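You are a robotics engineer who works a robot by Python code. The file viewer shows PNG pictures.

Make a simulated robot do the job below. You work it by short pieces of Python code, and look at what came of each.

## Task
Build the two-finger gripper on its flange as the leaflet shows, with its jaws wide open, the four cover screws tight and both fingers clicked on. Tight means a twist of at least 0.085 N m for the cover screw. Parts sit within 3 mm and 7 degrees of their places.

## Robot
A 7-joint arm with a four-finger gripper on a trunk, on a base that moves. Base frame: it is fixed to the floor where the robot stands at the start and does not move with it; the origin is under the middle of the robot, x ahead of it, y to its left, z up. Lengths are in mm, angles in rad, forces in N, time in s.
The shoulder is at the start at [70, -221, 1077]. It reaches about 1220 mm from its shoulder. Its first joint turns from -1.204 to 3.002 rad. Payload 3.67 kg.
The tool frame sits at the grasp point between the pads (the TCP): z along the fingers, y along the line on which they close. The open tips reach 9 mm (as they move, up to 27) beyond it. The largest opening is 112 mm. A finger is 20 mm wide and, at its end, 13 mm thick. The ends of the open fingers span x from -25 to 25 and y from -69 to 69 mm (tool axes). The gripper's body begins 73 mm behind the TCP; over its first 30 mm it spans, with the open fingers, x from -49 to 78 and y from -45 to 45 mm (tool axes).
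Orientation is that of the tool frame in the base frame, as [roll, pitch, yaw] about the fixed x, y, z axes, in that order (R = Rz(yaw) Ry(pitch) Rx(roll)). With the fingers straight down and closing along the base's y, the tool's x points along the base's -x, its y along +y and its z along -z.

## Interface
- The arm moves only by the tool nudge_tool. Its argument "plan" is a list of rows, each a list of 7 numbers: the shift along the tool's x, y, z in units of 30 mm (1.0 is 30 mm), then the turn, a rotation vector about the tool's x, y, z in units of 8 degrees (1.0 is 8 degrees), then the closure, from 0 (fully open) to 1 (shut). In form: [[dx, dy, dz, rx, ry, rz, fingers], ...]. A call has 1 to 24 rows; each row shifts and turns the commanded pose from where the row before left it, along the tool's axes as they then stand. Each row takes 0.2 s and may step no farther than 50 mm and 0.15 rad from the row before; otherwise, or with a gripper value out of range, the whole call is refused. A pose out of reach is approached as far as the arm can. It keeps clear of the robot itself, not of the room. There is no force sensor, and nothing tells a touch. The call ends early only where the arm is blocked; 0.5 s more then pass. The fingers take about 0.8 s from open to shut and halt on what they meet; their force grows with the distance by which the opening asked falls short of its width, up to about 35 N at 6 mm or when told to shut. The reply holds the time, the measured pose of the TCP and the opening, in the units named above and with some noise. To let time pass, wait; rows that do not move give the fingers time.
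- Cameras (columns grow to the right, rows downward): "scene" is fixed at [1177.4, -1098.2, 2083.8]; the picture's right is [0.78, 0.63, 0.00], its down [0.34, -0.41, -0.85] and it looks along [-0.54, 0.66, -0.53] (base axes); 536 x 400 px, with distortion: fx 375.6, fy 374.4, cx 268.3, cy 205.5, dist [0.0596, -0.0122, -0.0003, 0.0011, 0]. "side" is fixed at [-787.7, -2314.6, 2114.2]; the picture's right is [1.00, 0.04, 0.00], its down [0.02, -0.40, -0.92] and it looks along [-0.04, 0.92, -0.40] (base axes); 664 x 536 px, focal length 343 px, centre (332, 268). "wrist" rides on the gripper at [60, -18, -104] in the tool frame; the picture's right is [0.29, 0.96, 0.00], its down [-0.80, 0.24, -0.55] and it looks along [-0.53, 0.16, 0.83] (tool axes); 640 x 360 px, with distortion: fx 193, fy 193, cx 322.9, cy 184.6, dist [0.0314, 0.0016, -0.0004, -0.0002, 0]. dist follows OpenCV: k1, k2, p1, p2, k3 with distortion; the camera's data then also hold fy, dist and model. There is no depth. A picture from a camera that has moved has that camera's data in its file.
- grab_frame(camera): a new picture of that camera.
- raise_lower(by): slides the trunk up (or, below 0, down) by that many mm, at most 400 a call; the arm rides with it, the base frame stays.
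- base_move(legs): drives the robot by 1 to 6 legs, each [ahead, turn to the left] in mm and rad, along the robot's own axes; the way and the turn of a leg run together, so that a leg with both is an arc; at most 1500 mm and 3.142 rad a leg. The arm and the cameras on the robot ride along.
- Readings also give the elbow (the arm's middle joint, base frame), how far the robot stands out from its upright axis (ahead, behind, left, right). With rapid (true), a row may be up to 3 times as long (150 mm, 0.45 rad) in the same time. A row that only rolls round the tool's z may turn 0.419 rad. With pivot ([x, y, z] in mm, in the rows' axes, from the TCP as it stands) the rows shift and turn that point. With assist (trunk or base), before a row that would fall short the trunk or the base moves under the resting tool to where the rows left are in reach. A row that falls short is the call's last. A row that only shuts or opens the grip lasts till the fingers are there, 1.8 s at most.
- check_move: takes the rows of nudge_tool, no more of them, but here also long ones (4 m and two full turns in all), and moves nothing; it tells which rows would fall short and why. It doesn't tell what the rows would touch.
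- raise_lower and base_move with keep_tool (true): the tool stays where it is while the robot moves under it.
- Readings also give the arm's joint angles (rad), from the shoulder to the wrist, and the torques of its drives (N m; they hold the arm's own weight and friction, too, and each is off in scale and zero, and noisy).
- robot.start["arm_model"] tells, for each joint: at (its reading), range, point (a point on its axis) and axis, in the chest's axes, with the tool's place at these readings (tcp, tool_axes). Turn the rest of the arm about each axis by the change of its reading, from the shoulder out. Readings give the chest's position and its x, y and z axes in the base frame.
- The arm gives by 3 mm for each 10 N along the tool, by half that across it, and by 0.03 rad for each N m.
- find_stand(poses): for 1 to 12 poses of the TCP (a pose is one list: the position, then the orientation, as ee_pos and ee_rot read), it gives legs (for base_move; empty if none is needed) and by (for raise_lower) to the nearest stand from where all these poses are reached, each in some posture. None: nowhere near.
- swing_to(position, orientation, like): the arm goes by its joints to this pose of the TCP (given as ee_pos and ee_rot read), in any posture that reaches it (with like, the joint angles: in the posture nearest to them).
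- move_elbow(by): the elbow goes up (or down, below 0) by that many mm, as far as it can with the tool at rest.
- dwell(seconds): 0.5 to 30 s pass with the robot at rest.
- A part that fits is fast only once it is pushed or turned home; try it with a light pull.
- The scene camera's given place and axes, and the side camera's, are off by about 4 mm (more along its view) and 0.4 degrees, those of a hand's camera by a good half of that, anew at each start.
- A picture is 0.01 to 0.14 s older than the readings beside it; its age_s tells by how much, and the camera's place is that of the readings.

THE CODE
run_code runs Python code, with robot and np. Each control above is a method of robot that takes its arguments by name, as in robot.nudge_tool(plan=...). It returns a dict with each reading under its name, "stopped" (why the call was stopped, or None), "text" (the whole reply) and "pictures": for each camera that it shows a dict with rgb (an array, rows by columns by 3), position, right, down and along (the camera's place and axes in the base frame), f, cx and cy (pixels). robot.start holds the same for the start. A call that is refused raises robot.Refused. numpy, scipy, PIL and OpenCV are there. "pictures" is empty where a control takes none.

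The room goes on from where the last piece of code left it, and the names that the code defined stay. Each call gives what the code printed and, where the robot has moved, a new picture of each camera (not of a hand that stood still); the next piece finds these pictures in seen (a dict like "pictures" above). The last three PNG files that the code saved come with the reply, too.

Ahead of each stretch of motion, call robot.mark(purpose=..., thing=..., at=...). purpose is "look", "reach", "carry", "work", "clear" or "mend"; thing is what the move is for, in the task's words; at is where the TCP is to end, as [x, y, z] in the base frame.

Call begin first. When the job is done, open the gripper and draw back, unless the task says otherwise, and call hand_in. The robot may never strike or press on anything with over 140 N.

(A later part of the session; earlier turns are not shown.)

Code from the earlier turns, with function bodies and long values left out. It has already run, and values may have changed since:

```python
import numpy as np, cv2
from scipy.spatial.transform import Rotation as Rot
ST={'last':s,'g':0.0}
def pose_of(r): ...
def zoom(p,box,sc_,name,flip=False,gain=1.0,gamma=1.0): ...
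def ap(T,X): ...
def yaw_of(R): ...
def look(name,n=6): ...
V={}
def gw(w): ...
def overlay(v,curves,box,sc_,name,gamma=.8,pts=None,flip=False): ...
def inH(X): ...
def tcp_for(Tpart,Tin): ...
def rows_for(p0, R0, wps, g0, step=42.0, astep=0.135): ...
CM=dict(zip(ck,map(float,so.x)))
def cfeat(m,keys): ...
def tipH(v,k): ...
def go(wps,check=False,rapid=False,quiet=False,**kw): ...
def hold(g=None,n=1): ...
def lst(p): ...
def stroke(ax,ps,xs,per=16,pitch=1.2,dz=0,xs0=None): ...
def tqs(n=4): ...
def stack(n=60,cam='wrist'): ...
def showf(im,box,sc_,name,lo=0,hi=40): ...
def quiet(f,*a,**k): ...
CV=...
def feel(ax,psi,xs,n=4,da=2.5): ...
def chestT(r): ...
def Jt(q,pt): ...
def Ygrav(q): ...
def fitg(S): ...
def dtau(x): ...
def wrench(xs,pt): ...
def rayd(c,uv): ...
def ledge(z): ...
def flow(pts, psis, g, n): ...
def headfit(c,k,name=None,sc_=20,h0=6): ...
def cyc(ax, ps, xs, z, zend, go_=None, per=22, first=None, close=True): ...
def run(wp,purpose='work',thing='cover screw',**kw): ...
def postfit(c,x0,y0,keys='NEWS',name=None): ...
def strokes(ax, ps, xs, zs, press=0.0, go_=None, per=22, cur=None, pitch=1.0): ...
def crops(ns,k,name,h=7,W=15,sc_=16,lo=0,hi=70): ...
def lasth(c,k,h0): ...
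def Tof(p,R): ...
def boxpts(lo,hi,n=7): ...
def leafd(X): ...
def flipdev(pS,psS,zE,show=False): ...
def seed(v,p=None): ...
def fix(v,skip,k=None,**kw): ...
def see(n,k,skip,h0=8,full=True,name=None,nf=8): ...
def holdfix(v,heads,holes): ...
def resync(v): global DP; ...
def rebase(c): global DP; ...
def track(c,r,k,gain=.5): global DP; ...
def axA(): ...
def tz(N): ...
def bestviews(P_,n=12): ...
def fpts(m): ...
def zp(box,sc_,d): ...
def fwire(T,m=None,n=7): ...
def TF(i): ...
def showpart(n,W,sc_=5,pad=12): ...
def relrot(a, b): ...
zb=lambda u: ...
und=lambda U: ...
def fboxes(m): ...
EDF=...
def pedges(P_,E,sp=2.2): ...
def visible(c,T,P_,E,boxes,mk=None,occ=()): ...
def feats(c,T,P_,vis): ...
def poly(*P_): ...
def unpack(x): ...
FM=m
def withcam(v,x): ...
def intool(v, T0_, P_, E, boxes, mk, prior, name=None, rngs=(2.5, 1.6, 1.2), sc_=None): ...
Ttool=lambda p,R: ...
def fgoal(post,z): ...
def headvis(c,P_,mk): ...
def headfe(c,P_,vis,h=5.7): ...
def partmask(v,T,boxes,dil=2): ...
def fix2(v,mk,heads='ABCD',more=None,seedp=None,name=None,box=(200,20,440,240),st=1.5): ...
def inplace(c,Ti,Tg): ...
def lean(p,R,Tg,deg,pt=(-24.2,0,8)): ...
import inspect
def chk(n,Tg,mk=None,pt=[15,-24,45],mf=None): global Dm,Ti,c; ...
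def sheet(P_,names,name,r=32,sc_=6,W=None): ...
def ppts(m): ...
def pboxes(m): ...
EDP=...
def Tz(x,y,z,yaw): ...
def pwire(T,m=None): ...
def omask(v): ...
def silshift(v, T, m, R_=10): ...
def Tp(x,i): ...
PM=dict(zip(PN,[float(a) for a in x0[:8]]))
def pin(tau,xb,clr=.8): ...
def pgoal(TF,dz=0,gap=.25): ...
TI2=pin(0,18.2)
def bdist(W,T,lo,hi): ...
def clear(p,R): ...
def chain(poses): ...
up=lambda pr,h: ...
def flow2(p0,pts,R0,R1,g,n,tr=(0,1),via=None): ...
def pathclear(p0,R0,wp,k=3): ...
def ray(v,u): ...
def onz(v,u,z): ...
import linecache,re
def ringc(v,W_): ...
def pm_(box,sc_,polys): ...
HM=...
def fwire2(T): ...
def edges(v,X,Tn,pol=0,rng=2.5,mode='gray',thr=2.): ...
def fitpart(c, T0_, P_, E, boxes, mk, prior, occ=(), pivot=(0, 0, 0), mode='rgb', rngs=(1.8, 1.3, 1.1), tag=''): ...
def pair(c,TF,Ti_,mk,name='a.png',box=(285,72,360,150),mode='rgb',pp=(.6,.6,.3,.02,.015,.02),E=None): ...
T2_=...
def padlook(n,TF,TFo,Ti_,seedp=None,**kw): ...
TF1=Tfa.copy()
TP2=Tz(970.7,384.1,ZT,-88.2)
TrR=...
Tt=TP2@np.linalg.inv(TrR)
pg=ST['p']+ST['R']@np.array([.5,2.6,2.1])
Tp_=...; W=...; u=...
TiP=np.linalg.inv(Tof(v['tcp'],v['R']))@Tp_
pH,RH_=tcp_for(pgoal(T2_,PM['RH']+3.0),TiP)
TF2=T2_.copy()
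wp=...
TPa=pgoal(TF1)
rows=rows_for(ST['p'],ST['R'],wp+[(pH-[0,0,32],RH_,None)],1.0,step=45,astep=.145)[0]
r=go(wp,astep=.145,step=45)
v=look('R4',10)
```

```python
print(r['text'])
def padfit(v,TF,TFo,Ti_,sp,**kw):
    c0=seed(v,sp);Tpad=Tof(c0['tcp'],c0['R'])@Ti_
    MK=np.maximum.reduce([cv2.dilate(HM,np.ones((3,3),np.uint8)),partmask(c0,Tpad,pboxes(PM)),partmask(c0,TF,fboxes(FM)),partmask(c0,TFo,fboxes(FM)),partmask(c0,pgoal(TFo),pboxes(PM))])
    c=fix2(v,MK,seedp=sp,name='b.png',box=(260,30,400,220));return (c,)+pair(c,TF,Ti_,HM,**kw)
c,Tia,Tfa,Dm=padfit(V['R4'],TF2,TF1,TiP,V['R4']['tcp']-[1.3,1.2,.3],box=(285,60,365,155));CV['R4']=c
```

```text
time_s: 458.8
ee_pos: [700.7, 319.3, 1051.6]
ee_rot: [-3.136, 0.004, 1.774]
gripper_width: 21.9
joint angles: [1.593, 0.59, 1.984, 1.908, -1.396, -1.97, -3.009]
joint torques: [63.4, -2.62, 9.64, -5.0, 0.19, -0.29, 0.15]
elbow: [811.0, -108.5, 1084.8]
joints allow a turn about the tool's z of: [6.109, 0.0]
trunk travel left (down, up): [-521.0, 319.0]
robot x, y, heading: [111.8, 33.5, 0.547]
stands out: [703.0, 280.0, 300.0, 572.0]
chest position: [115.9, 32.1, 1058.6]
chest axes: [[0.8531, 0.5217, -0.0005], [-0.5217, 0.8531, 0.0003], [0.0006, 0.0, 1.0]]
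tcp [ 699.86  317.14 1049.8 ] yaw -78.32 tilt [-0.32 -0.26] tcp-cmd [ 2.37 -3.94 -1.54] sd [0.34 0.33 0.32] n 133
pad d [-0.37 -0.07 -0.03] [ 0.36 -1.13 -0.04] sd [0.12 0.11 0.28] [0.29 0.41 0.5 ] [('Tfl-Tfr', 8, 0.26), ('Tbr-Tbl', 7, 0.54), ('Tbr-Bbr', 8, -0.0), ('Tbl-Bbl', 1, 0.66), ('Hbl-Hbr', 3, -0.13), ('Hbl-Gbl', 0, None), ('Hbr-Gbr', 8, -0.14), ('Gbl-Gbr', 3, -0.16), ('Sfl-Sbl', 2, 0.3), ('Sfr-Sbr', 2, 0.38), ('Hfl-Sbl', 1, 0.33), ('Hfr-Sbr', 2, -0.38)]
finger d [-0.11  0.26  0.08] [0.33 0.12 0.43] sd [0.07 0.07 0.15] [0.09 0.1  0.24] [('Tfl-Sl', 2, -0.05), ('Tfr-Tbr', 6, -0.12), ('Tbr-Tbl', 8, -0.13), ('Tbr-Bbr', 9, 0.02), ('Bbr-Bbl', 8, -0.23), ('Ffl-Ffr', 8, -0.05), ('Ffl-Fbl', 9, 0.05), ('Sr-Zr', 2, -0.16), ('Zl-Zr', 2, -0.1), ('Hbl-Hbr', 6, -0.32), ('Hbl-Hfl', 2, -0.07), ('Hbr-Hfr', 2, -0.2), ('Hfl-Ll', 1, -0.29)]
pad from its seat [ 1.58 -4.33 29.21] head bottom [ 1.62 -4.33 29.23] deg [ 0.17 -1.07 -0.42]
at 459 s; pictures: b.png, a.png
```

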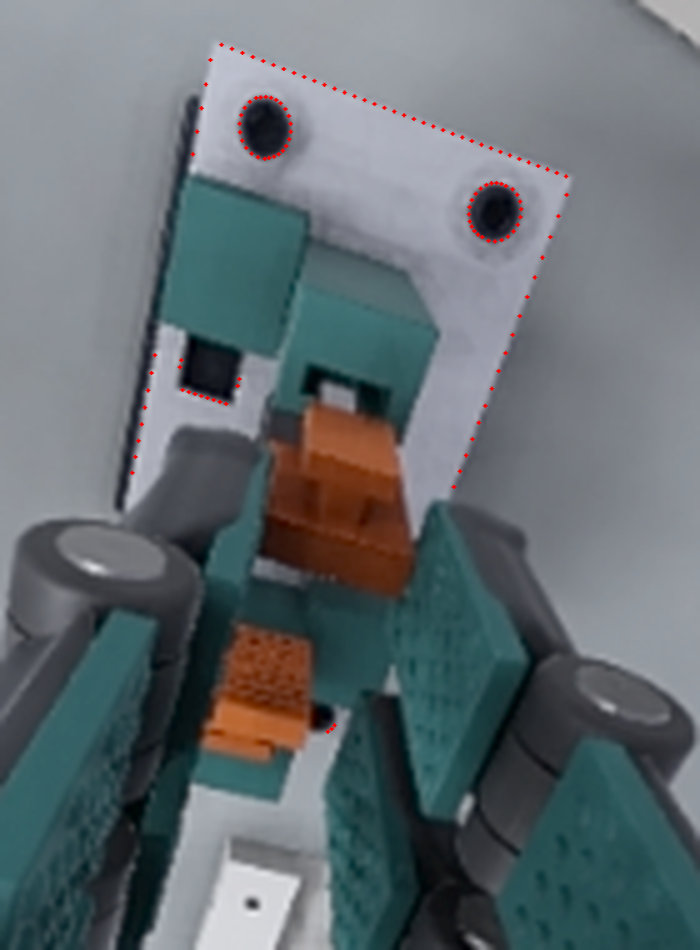

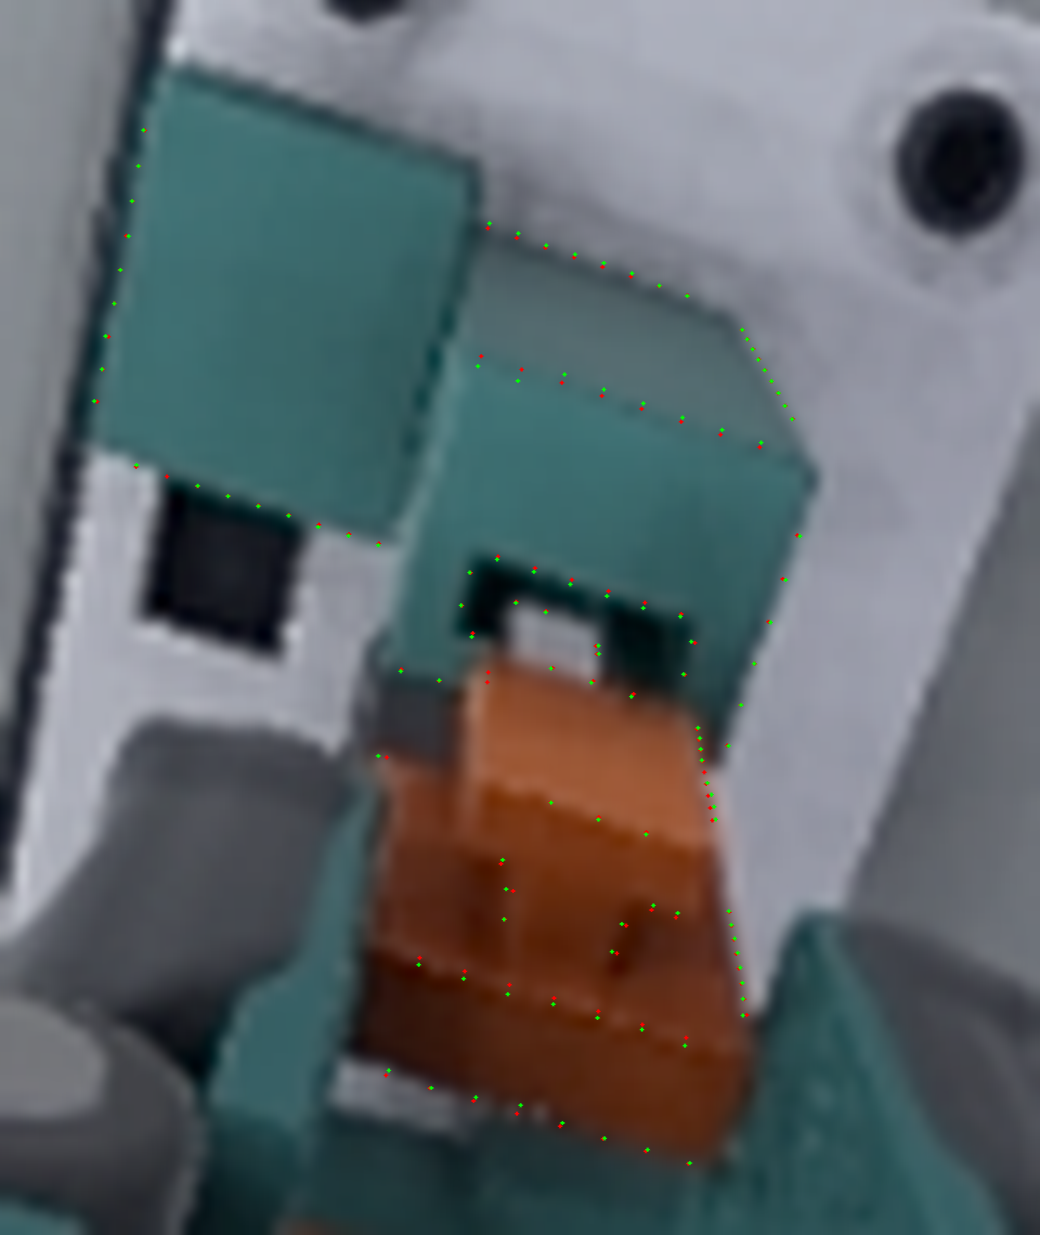

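```python
rebase(c);TF2=Tfa.copy()
pa=ST['p']+TF2[:3,:3]@np.array([-1.5,4.3,.3])
robot.mark(purpose='carry',thing='pad',at=lst(pa))
r=go([(pa,ST['R'],None)])
v=look('R5',10)
c,Tia,Tfa,Dm=padfit(v,TF2,TF1,TiP,v['tcp']+(CV['R4']['tcp']-V['R4']['tcp']),box=(285,60,365,155));CV['R5']=c
```

```text
1 rows; err [0.01 0.77 2.29] rot err [0.08 0.1  0.  ]
t 459.5 pos [ 697.5  321.8 1052.4] rot [-3.137, 0.004, 1.774] w 21.9 stop None q [1.62, 0.588, 1.96, 1.902, -1.382, -1.951, -3.007] tq [62.72, -3.97, 10.4, -5.68, -0.11, -0.25, 0.18]
R5 cam-tcp [ 698.21  322.73 1052.08] yaw -78.44 tilt [-0.36 -0.27] | -read [ 0.71  0.93 -0.32] | -cmd [0.73 1.7  1.97]
tcp [ 697.8   320.66 1050.29] yaw -78.41 tilt [-0.36 -0.29] tcp-cmd [ 0.31 -0.37  0.18] sd [0.34 0.33 0.38] n 126
pad d [-0.43 -0.11 -0.05] [ 0.37 -1.54 -0.24] sd [0.12 0.11 0.28] [0.28 0.42 0.51] [('Tfl-Tfr', 8, 0.21), ('Tbr-Tbl', 7, 0.49), ('Tbr-Bbr', 8, -0.01), ('Tbl-Bbl', 0, None), ('Hbl-Hbr', 3, -0.07), ('Hbl-Gbl', 0, None), ('Hbr-Gbr', 7, -0.1), ('Gbl-Gbr', 3, -0.13), ('Sfl-Sbl', 2, 0.24), ('Sfr-Sbr', 2, 0.35), ('Hfl-Sbl', 1, 0.33), ('Hfr-Sbr', 2, -0.43)]
finger d [0.03 0.12 0.03] [0.04 0.1  0.06] sd [0.09 0.06 0.15] [0.08 0.11 0.25] [('Tfl-Sl', 2, 0.04), ('Tfr-Tbr', 5, -0.1), ('Tbr-Tbl', 8, -0.09), ('Tbr-Bbr', 10, 0.06), ('Bbr-Bbl', 8, -0.12), ('Ffl-Ffr', 9, -0.13), ('Ffl-Fbl', 9, 0.0), ('Hbl-Hbr', 6, -0.08), ('Hbl-Hfl', 2, 0.11)]
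pad from its seat [ 0.42 -0.64 29.65] head bottom [ 0.49 -0.64 29.66] deg [ 0.12 -1.54 -0.76]
at 459 s; pictures: scene, wrist, side, b.png, a.png
```

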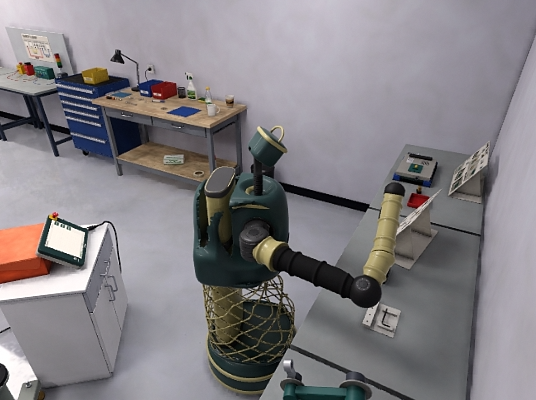

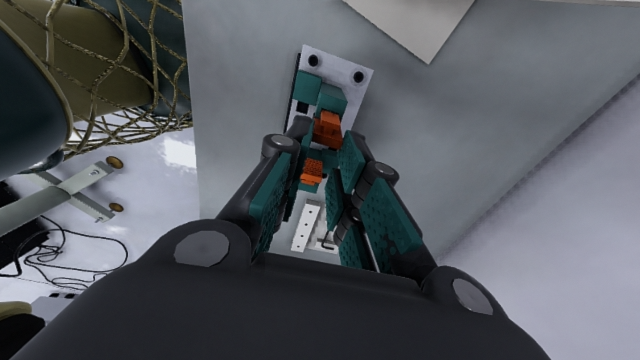

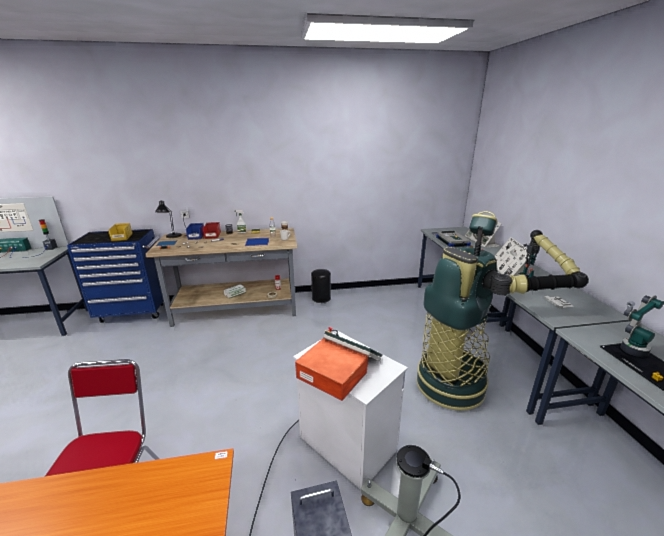

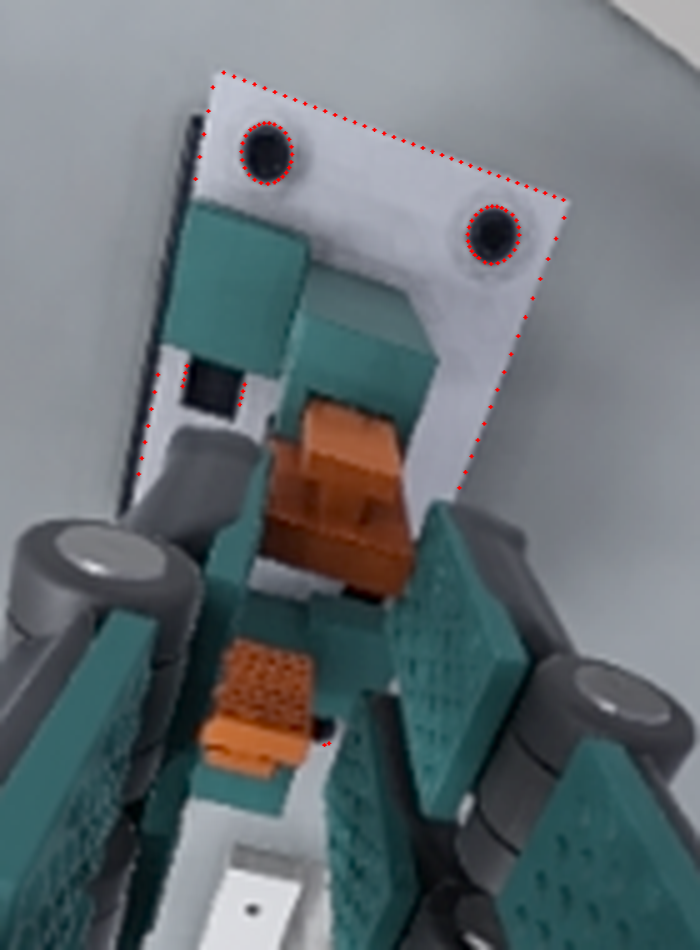

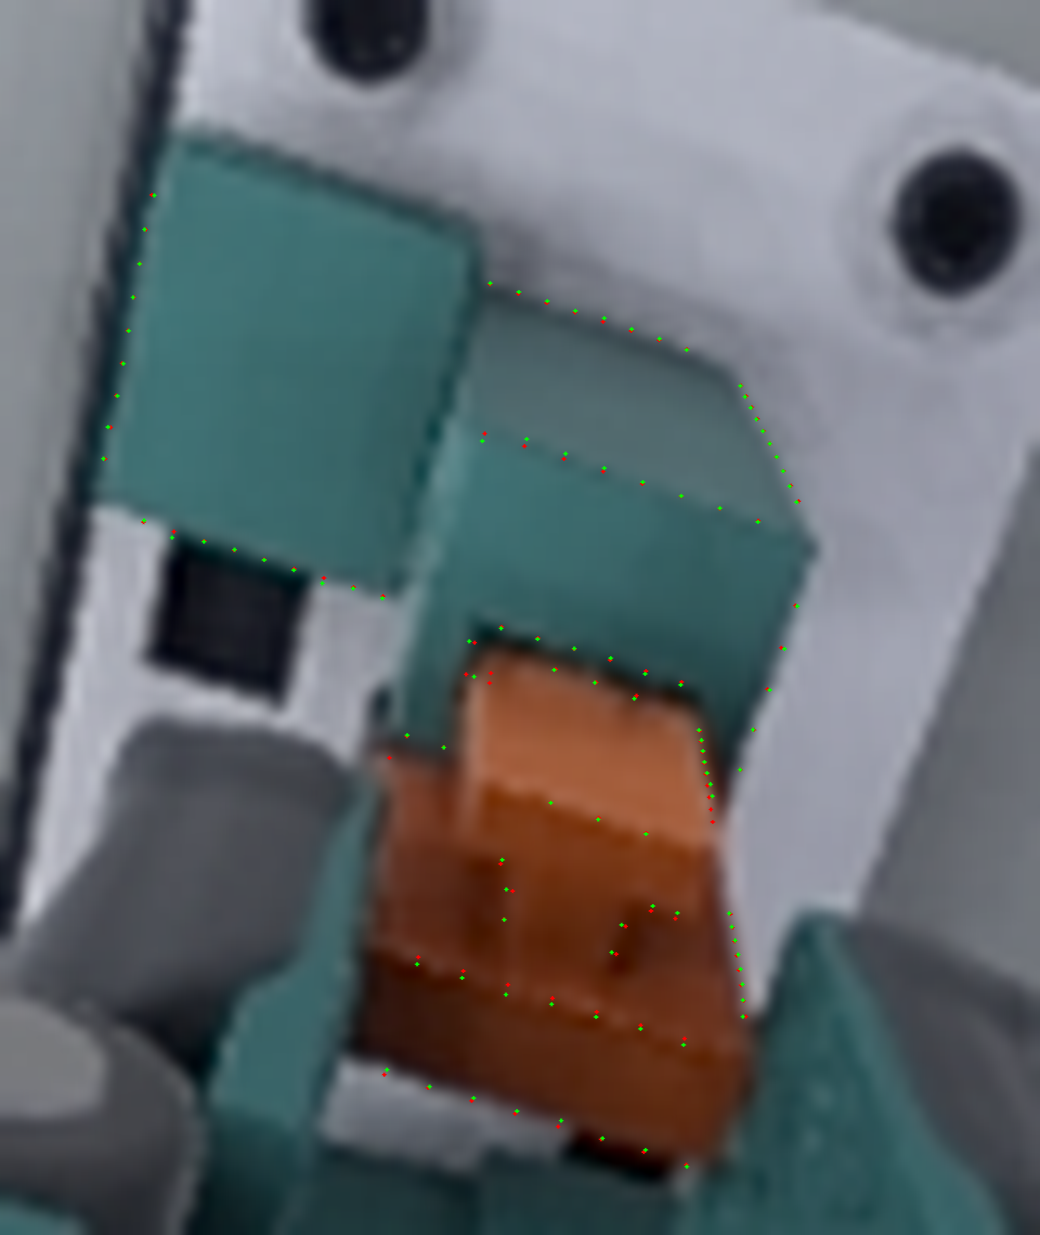

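```python
rebase(c);TF2=Tfa.copy()
pa=ST['p']+TF2[:3,:3]@np.array([-.25,.6,-.8]);pb=pa+[0,0,-3.6]
robot.mark(purpose='carry',thing='pad',at=lst(pa+[0,0,-28.8]))
r=go([(pa,ST['R'],None),(pb,ST['R'],None)])
v=look('R6',10);print(quiet(wrench,[r],[20,0,50])[:3].round(1))
c,Tia,Tfa,Dm=padfit(v,TF2,TF1,TiP,ST['p']+[0,0,1],box=(285,60,365,155));CV['R6']=c
```

```text
2 rows; err [0.58 1.3  2.61] rot err [0.02 0.15 0.  ]
t 460.1 pos [ 698.   322.5 1048.5] rot [-3.136, 0.005, 1.774] w 21.9 stop None q [1.616, 0.588, 1.955, 1.904, -1.386, -1.946, -3.007] tq [64.5, -3.13, 10.2, -5.7, -0.23, 0.01, 0.14]
R6 cam-tcp [ 697.71  324.85 1046.2 ] yaw -78.45 tilt [-0.3  -0.26] | -read [-0.29  2.35 -2.3 ] | -cmd [0.29 3.65 0.31]
[ 1.8  1.1 -2. ]
tcp [ 697.17  321.54 1045.94] yaw -78.43 tilt [-0.29 -0.27] tcp-cmd [-0.25  0.34  0.05] sd [0.34 0.33 0.39] n 121
pad d [-0.38  0.    0.12] [3.25 0.74 0.38] sd [0.11 0.1  0.28] [0.77 0.54 0.5 ] [('Tfl-Tfr', 8, 0.15), ('Tbr-Tbl', 7, 0.27), ('Tbr-Bbr', 8, -0.04), ('Tbl-Bbl', 1, 0.81), ('Hbl-Hbr', 4, -0.17), ('Hbl-Gbl', 4, 0.71), ('Hbr-Gbr', 8, -0.27), ('Sfl-Sbl', 2, 0.16), ('Sfr-Sbr', 2, 0.24), ('Hfl-Sbl', 1, 0.26), ('Hfr-Sbr', 2, -0.15)]
finger d [0.02 0.51 0.01] [-0.26  0.05 -0.11] sd [0.09 0.08 0.15] [0.09 0.11 0.25] [('Tfr-Tbr', 6, -0.04), ('Tbr-Tbl', 8, -0.15), ('Tbr-Bbr', 10, 0.04), ('Bbr-Bbl', 8, -0.0), ('Ffl-Ffr', 8, -0.08), ('Ffl-Fbl', 9, -0.0)]
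pad from its seat [-1.14  1.53 25.61] head bottom [-1.13  1.52 25.93] deg [ 3.28  0.62 -0.06]
at 460 s; pictures: scene, wrist, side, b.png, a.png
```

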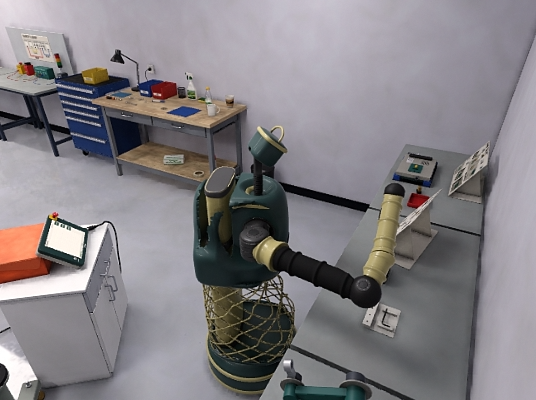

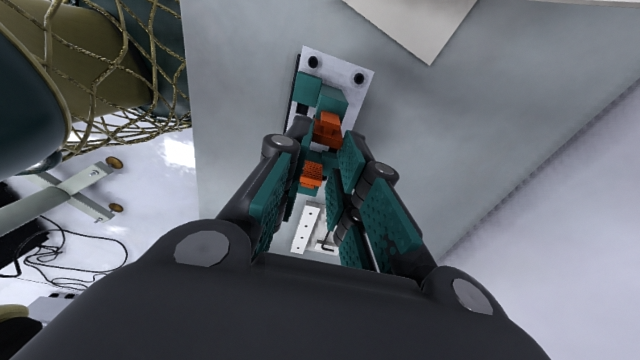

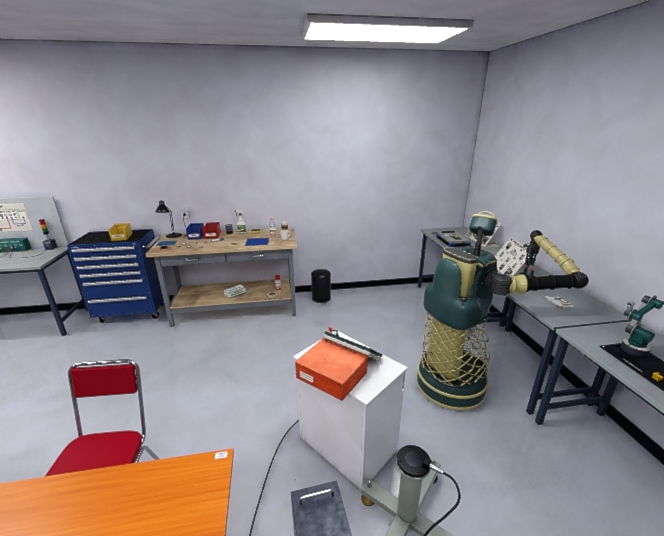

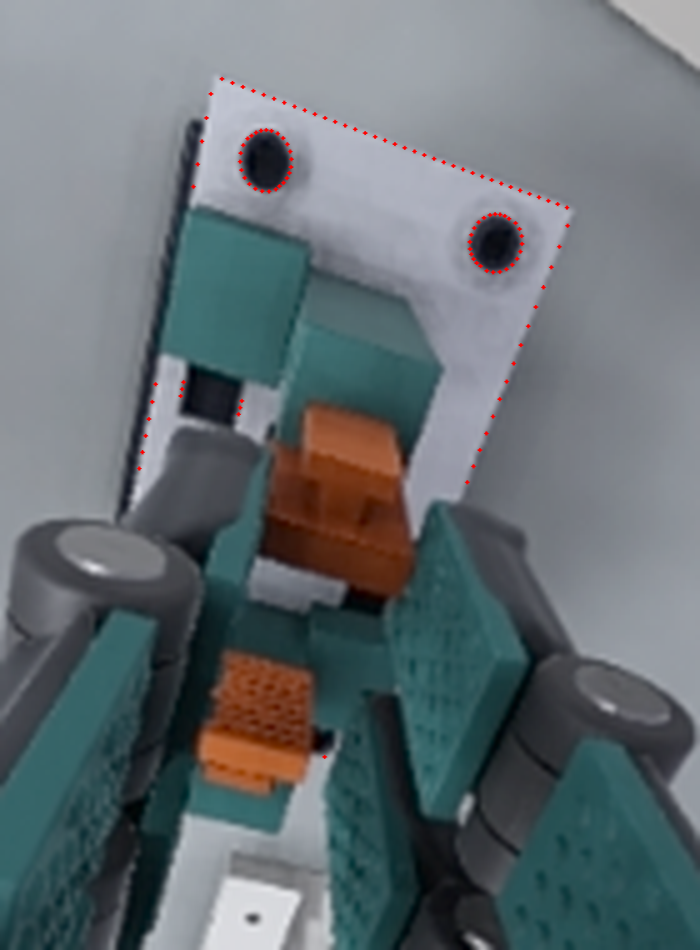

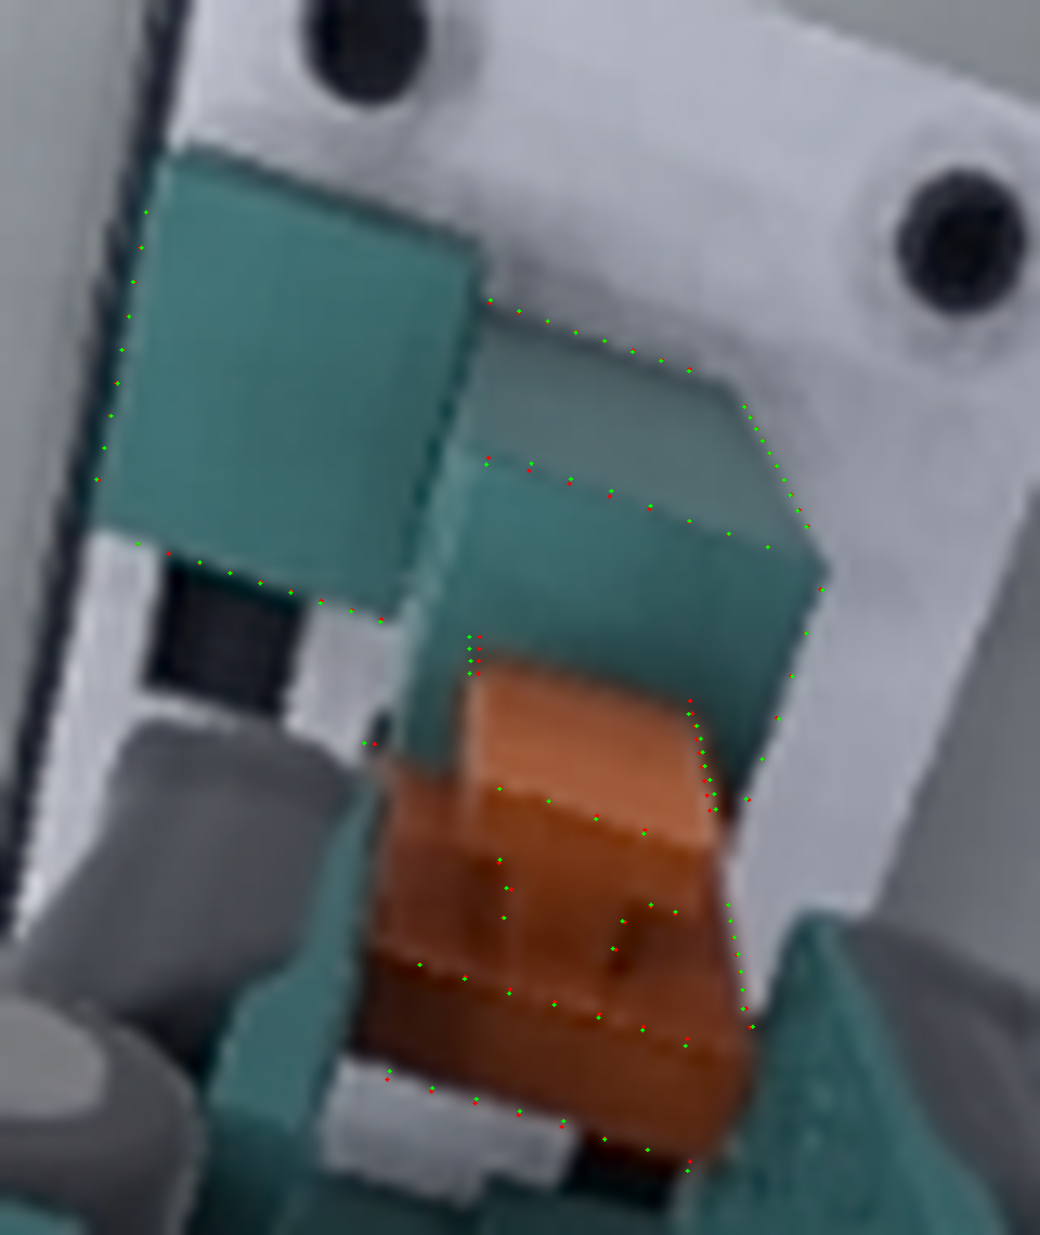

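```python
pc=ST['p']+[.1,-.1,-24];pd=pc+[0,0,-4.3]
robot.mark(purpose='work',thing='pad',at=lst(pc+[0,0,-1.3]))
r=go([(pc,ST['R'],None,8),(pd,ST['R'],None,4.5)])
v=look('R7',10);print(quiet(wrench,[r],[20,0,50])[:3].round(1))
c,Tia,Tfa,Dm=padfit(v,TF2,TF1,TiP,pose_of(r)[0]-[.7,1.1,2.3],box=(280,55,370,160),pp=(.3,.3,.2,.004,.004,.01));CV['R7']=c
```

```text
5 rows; err [-1.52  0.3   5.61] rot err [ 0.41 -0.07 -0.22]
t 461.4 pos [ 696.   321.4 1023.2] rot [-3.141, -0.001, 1.77] w 21.9 stop None q [1.597, 0.604, 1.929, 1.93, -1.414, -1.908, -3.007] tq [58.94, -3.53, 8.53, -3.69, 0.28, -0.3, 0.16]
R7 cam-tcp [ 696.08  322.98 1022.91] yaw -78.43 tilt [-0.21  0.08] | -read [ 0.08  1.58 -0.29] | -cmd [-1.44  1.88  5.32]
[ 0.9 -1.1  4. ]
tcp [ 696.43  321.07 1021.09] yaw -78.46 tilt [-0.21  0.08] tcp-cmd [-1.1  -0.03  3.5 ] sd [0.3  0.3  0.34] n 117
pad d [-0.   -0.08 -0.01] [0.03 0.02 0.36] sd [0.18 0.1  0.19] [0.23 0.23 0.47] [('Tfl-Tfr', 8, 0.14), ('Tbr-Tbl', 5, 0.2), ('Hbr-Hfr', 1, -0.0)]
finger d [-0.58  0.64 -0.03] [ 0.04 -0.13 -0.37] sd [0.09 0.08 0.14] [0.08 0.12 0.18] [('Tfr-Tbr', 5, 0.0), ('Tbr-Tbl', 7, -0.25), ('Tbr-Bbr', 11, 0.08), ('Bbr-Bbl', 8, -0.04), ('Ffl-Ffr', 10, -0.07), ('Ffl-Fbl', 3, -0.21), ('Fbl-Fbr', 9, -0.31), ('Gbl-Gbr', 9, 0.26), ('Hbl-Hbr', 0, None)]
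pad from its seat [-0.36 -0.49  0.6 ] head bottom [-0.37 -0.49  0.61] deg [ 0.08 -0.06  0.15]
at 461 s; pictures: scene, wrist, side, b.png, a.png
```

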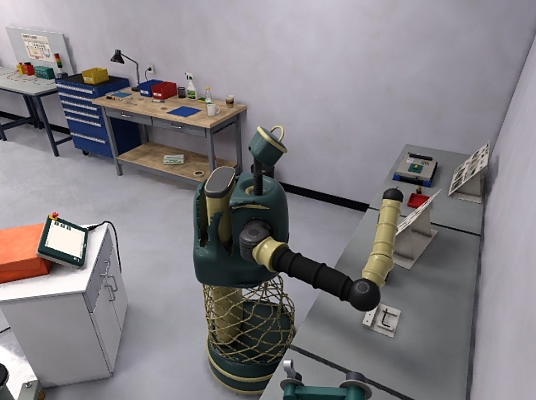

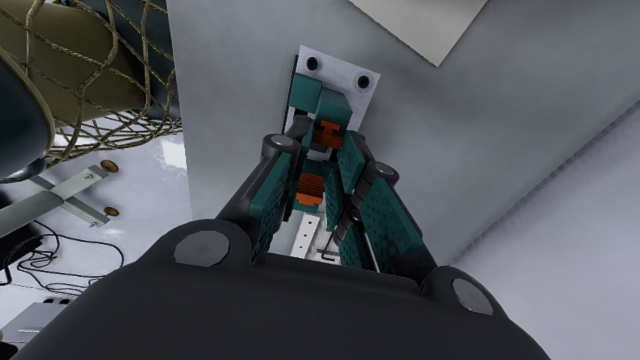

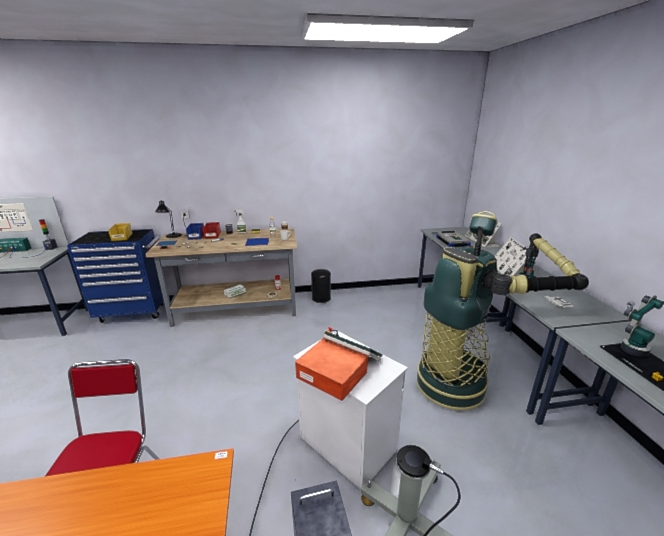

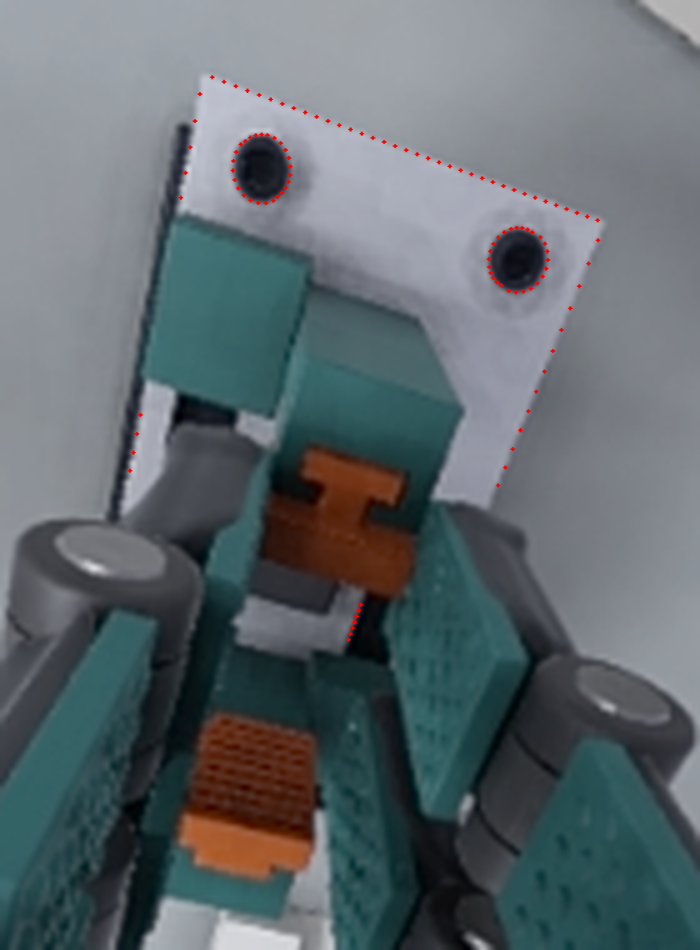

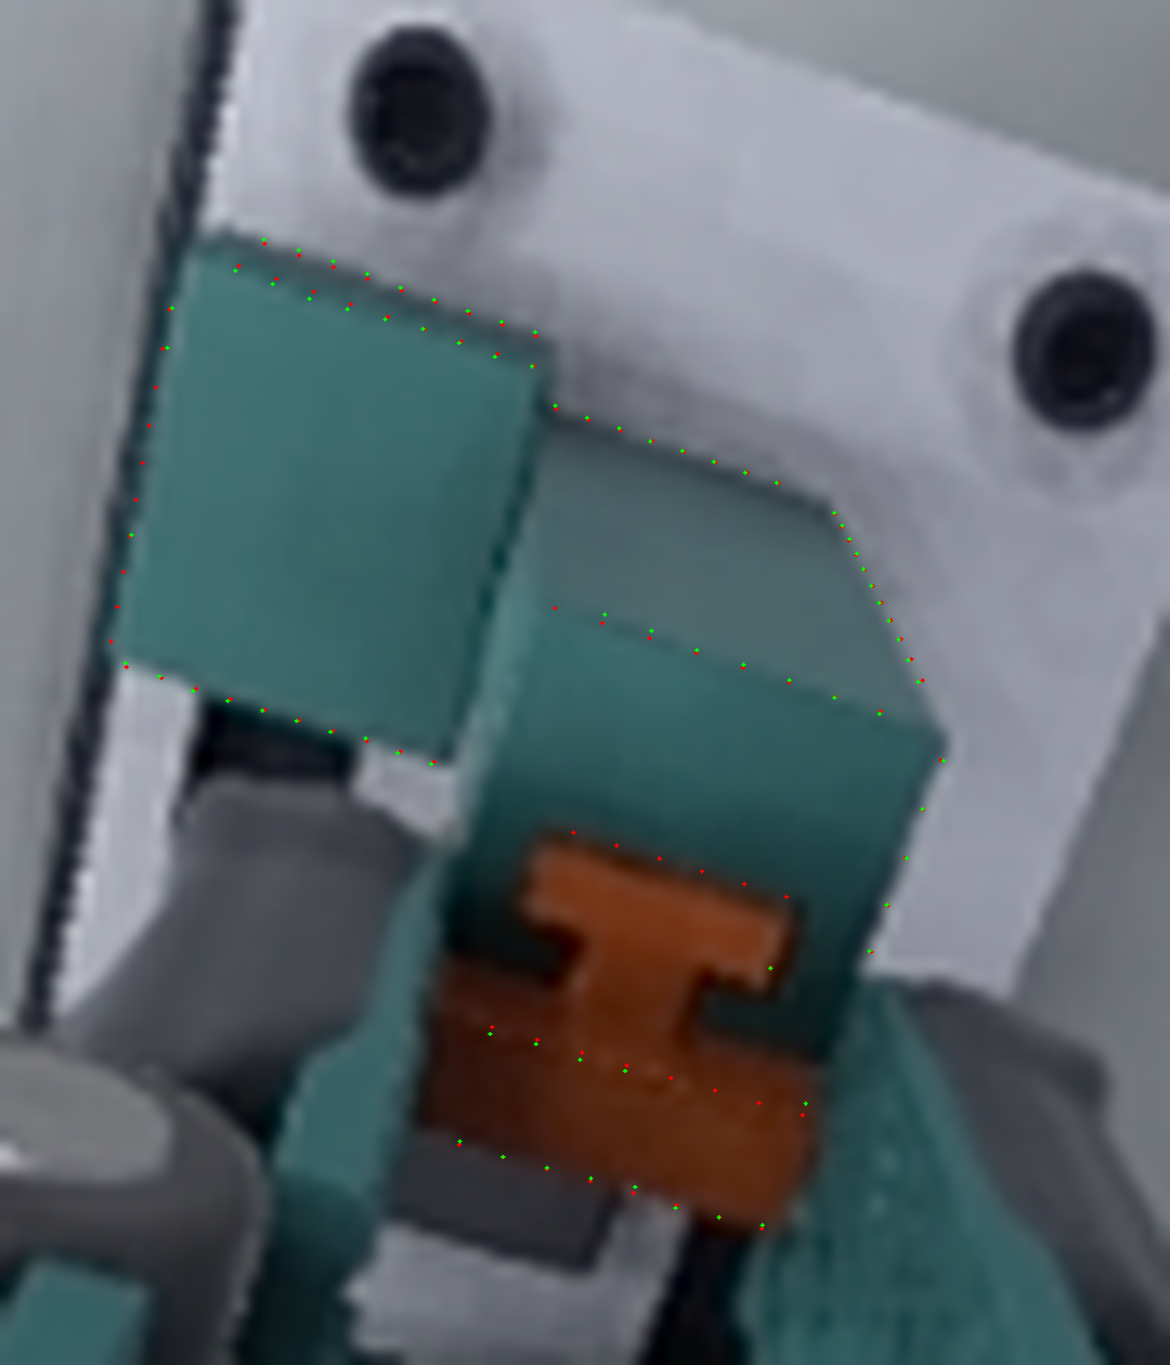

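```python
print(CM)
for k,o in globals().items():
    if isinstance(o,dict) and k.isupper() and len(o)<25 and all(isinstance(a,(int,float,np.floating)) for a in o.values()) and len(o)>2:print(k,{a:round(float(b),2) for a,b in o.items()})
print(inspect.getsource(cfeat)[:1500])
print('finger 2',inH(Tfa[:3,3]),inH(ap(Tfa,np.array([0,0,69.]))))
T1n,W,u=fitpart(c,TF1,fpts(FM),EDF,fboxes(FM),cv2.dilate(np.maximum(HM,partmask(c,Tof(c['tcp'],c['R'])@TiP,pboxes(PM))),np.ones((3,3),np.uint8)),np.array([.7,1.5,.3,.005,.005,.01]),occ=[(pgoal(TF1),lo,hi) for lo,hi in pboxes(PM)],pivot=(0,0,69));print('finger 1',inH(T1n[:3,3]))
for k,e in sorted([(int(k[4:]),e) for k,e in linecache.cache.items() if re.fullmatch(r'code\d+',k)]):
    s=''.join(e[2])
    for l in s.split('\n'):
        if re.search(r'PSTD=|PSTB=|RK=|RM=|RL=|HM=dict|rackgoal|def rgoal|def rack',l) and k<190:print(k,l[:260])
```

```text
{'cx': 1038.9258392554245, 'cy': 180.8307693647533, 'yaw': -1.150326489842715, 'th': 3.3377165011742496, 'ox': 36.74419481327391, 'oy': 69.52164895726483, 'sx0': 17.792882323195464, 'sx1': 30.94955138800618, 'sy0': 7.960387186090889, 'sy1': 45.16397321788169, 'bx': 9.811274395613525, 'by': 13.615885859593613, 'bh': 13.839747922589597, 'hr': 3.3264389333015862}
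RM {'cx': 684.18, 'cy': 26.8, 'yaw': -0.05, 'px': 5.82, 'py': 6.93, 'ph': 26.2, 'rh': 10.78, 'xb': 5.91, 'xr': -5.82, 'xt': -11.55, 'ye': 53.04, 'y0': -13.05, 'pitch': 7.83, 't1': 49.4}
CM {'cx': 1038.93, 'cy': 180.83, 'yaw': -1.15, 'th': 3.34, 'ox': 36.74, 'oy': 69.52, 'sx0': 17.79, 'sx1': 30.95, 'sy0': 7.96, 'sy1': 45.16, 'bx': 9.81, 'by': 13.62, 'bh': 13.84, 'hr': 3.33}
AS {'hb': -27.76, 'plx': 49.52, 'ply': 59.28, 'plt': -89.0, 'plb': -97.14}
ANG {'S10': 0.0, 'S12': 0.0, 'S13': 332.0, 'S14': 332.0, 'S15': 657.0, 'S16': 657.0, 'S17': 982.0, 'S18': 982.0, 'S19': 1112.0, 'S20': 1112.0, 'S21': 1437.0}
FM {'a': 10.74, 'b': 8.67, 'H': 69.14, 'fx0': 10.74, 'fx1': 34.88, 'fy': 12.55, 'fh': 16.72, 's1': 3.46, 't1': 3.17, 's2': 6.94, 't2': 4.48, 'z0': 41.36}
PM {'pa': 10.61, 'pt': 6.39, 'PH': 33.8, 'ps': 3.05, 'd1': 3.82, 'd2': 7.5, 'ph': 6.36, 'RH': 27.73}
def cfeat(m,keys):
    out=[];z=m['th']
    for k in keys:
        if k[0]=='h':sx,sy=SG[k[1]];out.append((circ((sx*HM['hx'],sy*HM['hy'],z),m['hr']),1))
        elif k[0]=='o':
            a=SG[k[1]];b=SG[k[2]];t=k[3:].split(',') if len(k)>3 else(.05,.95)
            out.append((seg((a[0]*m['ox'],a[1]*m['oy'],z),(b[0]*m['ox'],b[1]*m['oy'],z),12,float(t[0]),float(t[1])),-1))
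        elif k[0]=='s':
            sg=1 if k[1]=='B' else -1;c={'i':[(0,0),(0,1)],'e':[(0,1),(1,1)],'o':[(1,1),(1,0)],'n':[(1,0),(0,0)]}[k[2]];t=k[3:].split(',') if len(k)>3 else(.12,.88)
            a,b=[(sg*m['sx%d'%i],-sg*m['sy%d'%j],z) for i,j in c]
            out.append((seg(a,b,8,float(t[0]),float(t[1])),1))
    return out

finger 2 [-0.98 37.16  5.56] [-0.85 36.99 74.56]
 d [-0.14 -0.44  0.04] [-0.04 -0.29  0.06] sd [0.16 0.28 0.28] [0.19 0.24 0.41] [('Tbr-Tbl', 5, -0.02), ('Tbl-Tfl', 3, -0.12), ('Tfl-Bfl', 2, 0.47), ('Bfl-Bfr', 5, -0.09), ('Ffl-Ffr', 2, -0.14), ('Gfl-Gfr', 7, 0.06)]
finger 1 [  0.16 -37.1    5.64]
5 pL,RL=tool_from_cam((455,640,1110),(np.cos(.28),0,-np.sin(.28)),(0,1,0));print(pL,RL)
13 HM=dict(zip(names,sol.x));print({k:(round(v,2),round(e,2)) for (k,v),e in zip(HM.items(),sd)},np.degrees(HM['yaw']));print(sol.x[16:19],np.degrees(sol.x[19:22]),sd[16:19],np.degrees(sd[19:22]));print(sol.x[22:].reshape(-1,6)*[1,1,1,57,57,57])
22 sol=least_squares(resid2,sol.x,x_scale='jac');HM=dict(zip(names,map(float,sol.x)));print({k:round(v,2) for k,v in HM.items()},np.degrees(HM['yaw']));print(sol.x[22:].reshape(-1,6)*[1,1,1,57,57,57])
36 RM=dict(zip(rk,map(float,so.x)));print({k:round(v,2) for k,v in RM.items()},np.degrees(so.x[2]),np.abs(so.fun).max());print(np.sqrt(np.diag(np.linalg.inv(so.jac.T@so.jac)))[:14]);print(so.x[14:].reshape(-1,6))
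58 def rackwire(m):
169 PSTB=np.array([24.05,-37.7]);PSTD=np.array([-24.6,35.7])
at 461 s; pictures: none, as the robot has not moved
```

```python
HMK=HM;p0=ST['p']+[-.5,0,3.0];R0=ST['R'];pu=p0+[0,0,18]
Re=Rot.from_euler('z',-45,degrees=True).as_matrix()@R0;pe=pu+[-45,-12,85]
wp=flow2(pu,[pu+[-8,-2,35],pe],R0,Re,0.0,6)
pre=[(p0,R0,None),(p0,R0,gw(37)),(pu,R0,None)]
pathclear(pu,R0,wp)
txt=robot.check_move(plan=rows_for(ST['p'],ST['R'],pre+wp,1.0,step=45,astep=.145)[0])['text'];print(txt)
if 'every row' in txt:
    robot.mark(purpose='clear',thing='pad',at=lst(pe))
    r=go(pre+wp,astep=.145,step=45)
    v=look('Z1',10);zoom(v,(220,20,440,220),5,'a.png',gamma=.7)
```

```text
[ 695.  321. 1053.] 15 0.13 {'cam': [150, 208, 101], 'body': [124, 189, 70], 'fing': [23, 88, 82]}
[ 691.  320. 1068.] 15 0.13 {'cam': [164, 223, 101], 'body': [139, 203, 78], 'fing': [38, 102, 87]}
[ 686.  318. 1082.] 15 0.13 {'cam': [177, 237, 105], 'body': [153, 217, 90], 'fing': [52, 117, 94]}
[ 677.  316. 1096.] 17 0.13 {'cam': [190, 251, 113], 'body': [167, 232, 105], 'fing': [66, 131, 102]}
[ 666.  313. 1110.] 18 0.13 {'cam': [203, 265, 124], 'body': [181, 246, 123], 'fing': [80, 145, 114]}
[ 652.  309. 1124.] 20 0.13 {'cam': [216, 278, 138], 'body': [195, 260, 142], 'fing': [95, 159, 128]}
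every row is in reach
9 rows; err [0.38 3.3  2.31] rot err [-0.12  0.04  0.03]
t 463.9 pos [ 652.4  312.4 1125.9] rot [-3.139, 0.008, 0.989] w 112.2 stop None q [2.058, 0.618, 1.585, 1.916, -1.086, -1.712, -2.244] tq [57.95, -6.35, 10.2, -13.89, 0.03, -0.39, 0.09]
Z1 cam-tcp [ 652.58  313.08 1125.53] yaw -123.43 tilt [-0.43 -0.18] | -read [ 0.18  0.68 -0.37] | -cmd [0.56 3.98 1.94]
at 464 s; pictures: scene, wrist, side, a.png
```

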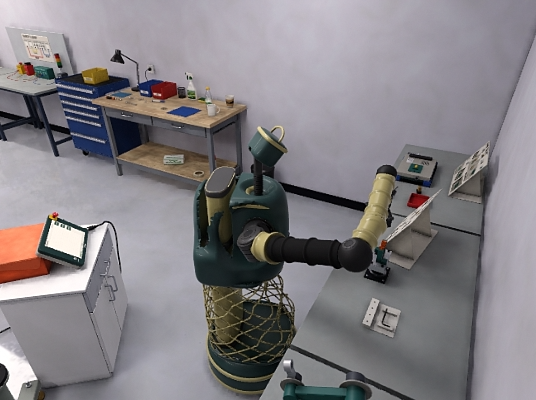

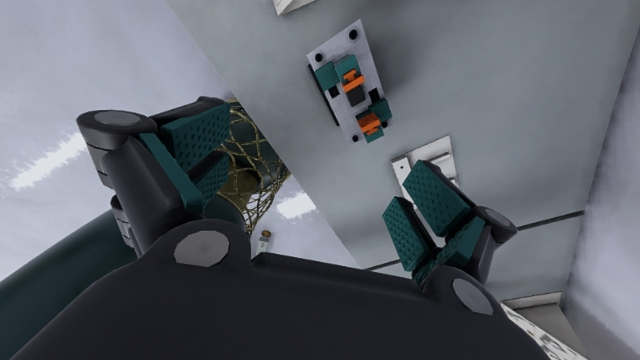

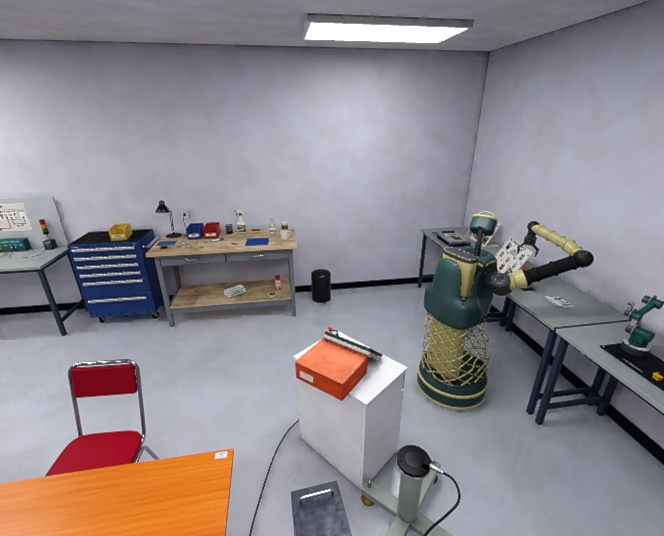

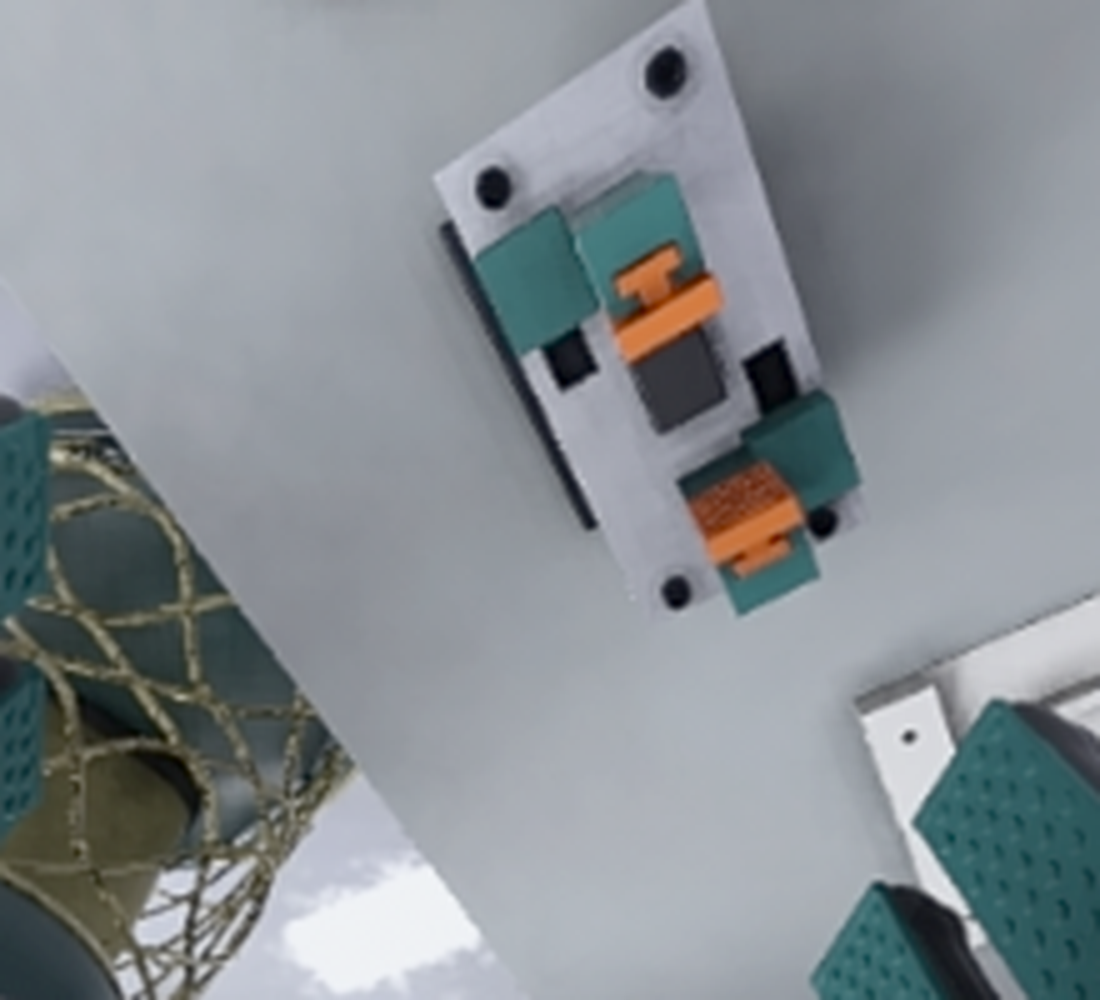

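```python
v=V['Z1'];sp=v['tcp']-[.5,2,.8];c0=seed(v,sp);TFa=TF1.copy();TFb=Tfa.copy()
MK=np.maximum.reduce([partmask(c0,T,b,3) for T,b in((TFa,fboxes(FM)),(TFb,fboxes(FM)),(pgoal(TFa),pboxes(PM)),(pgoal(TFb),pboxes(PM)))])
c=fix2(v,MK,seedp=sp);Ws=[]
for n,T in(('1',TFa),('2',TFb)):
    Tf_,W,u=quiet(fitpart,c,T,fpts(FM),EDF,fboxes(FM),None,np.array([1,1.5,.3,.005,.005,.02]),occ=[(pgoal(T),lo,hi) for lo,hi in pboxes(PM)],pivot=(0,0,69));Ws+=W
    Tp_,W,u=quiet(fitpart,c,pgoal(Tf_),ppts(PM),EDP,pboxes(PM),None,np.array([.4,.4,3,.005,.005,.02]),occ=[(Tf_,np.array(lo)+1.5,np.array(hi)-1.5) for lo,hi in fboxes(FM)],pivot=(0,0,31));Ws+=W
    print('finger',n,inH(Tf_[:3,3]).round(1),'pad from its seat',(np.linalg.inv(pgoal(Tf_))@Tp_)[:3,3].round(1))
overlay(c,Ws,(295,12,405,152),8,'a.png',gamma=.7)
```

```text
tcp [ 652.25  310.57 1123.13] yaw -123.42 tilt [-0.44 -0.21] tcp-cmd [ 0.22  1.47 -0.47] sd [0.44 0.43 0.31] n 204
finger 1 [  0.2 -37.6   5.7] pad from its seat [-0.4  0.1  1.1]
finger 2 [-0.9 37.   5.7] pad from its seat [-0.  -0.6  2.3]
at 464 s; pictures: a.png
```

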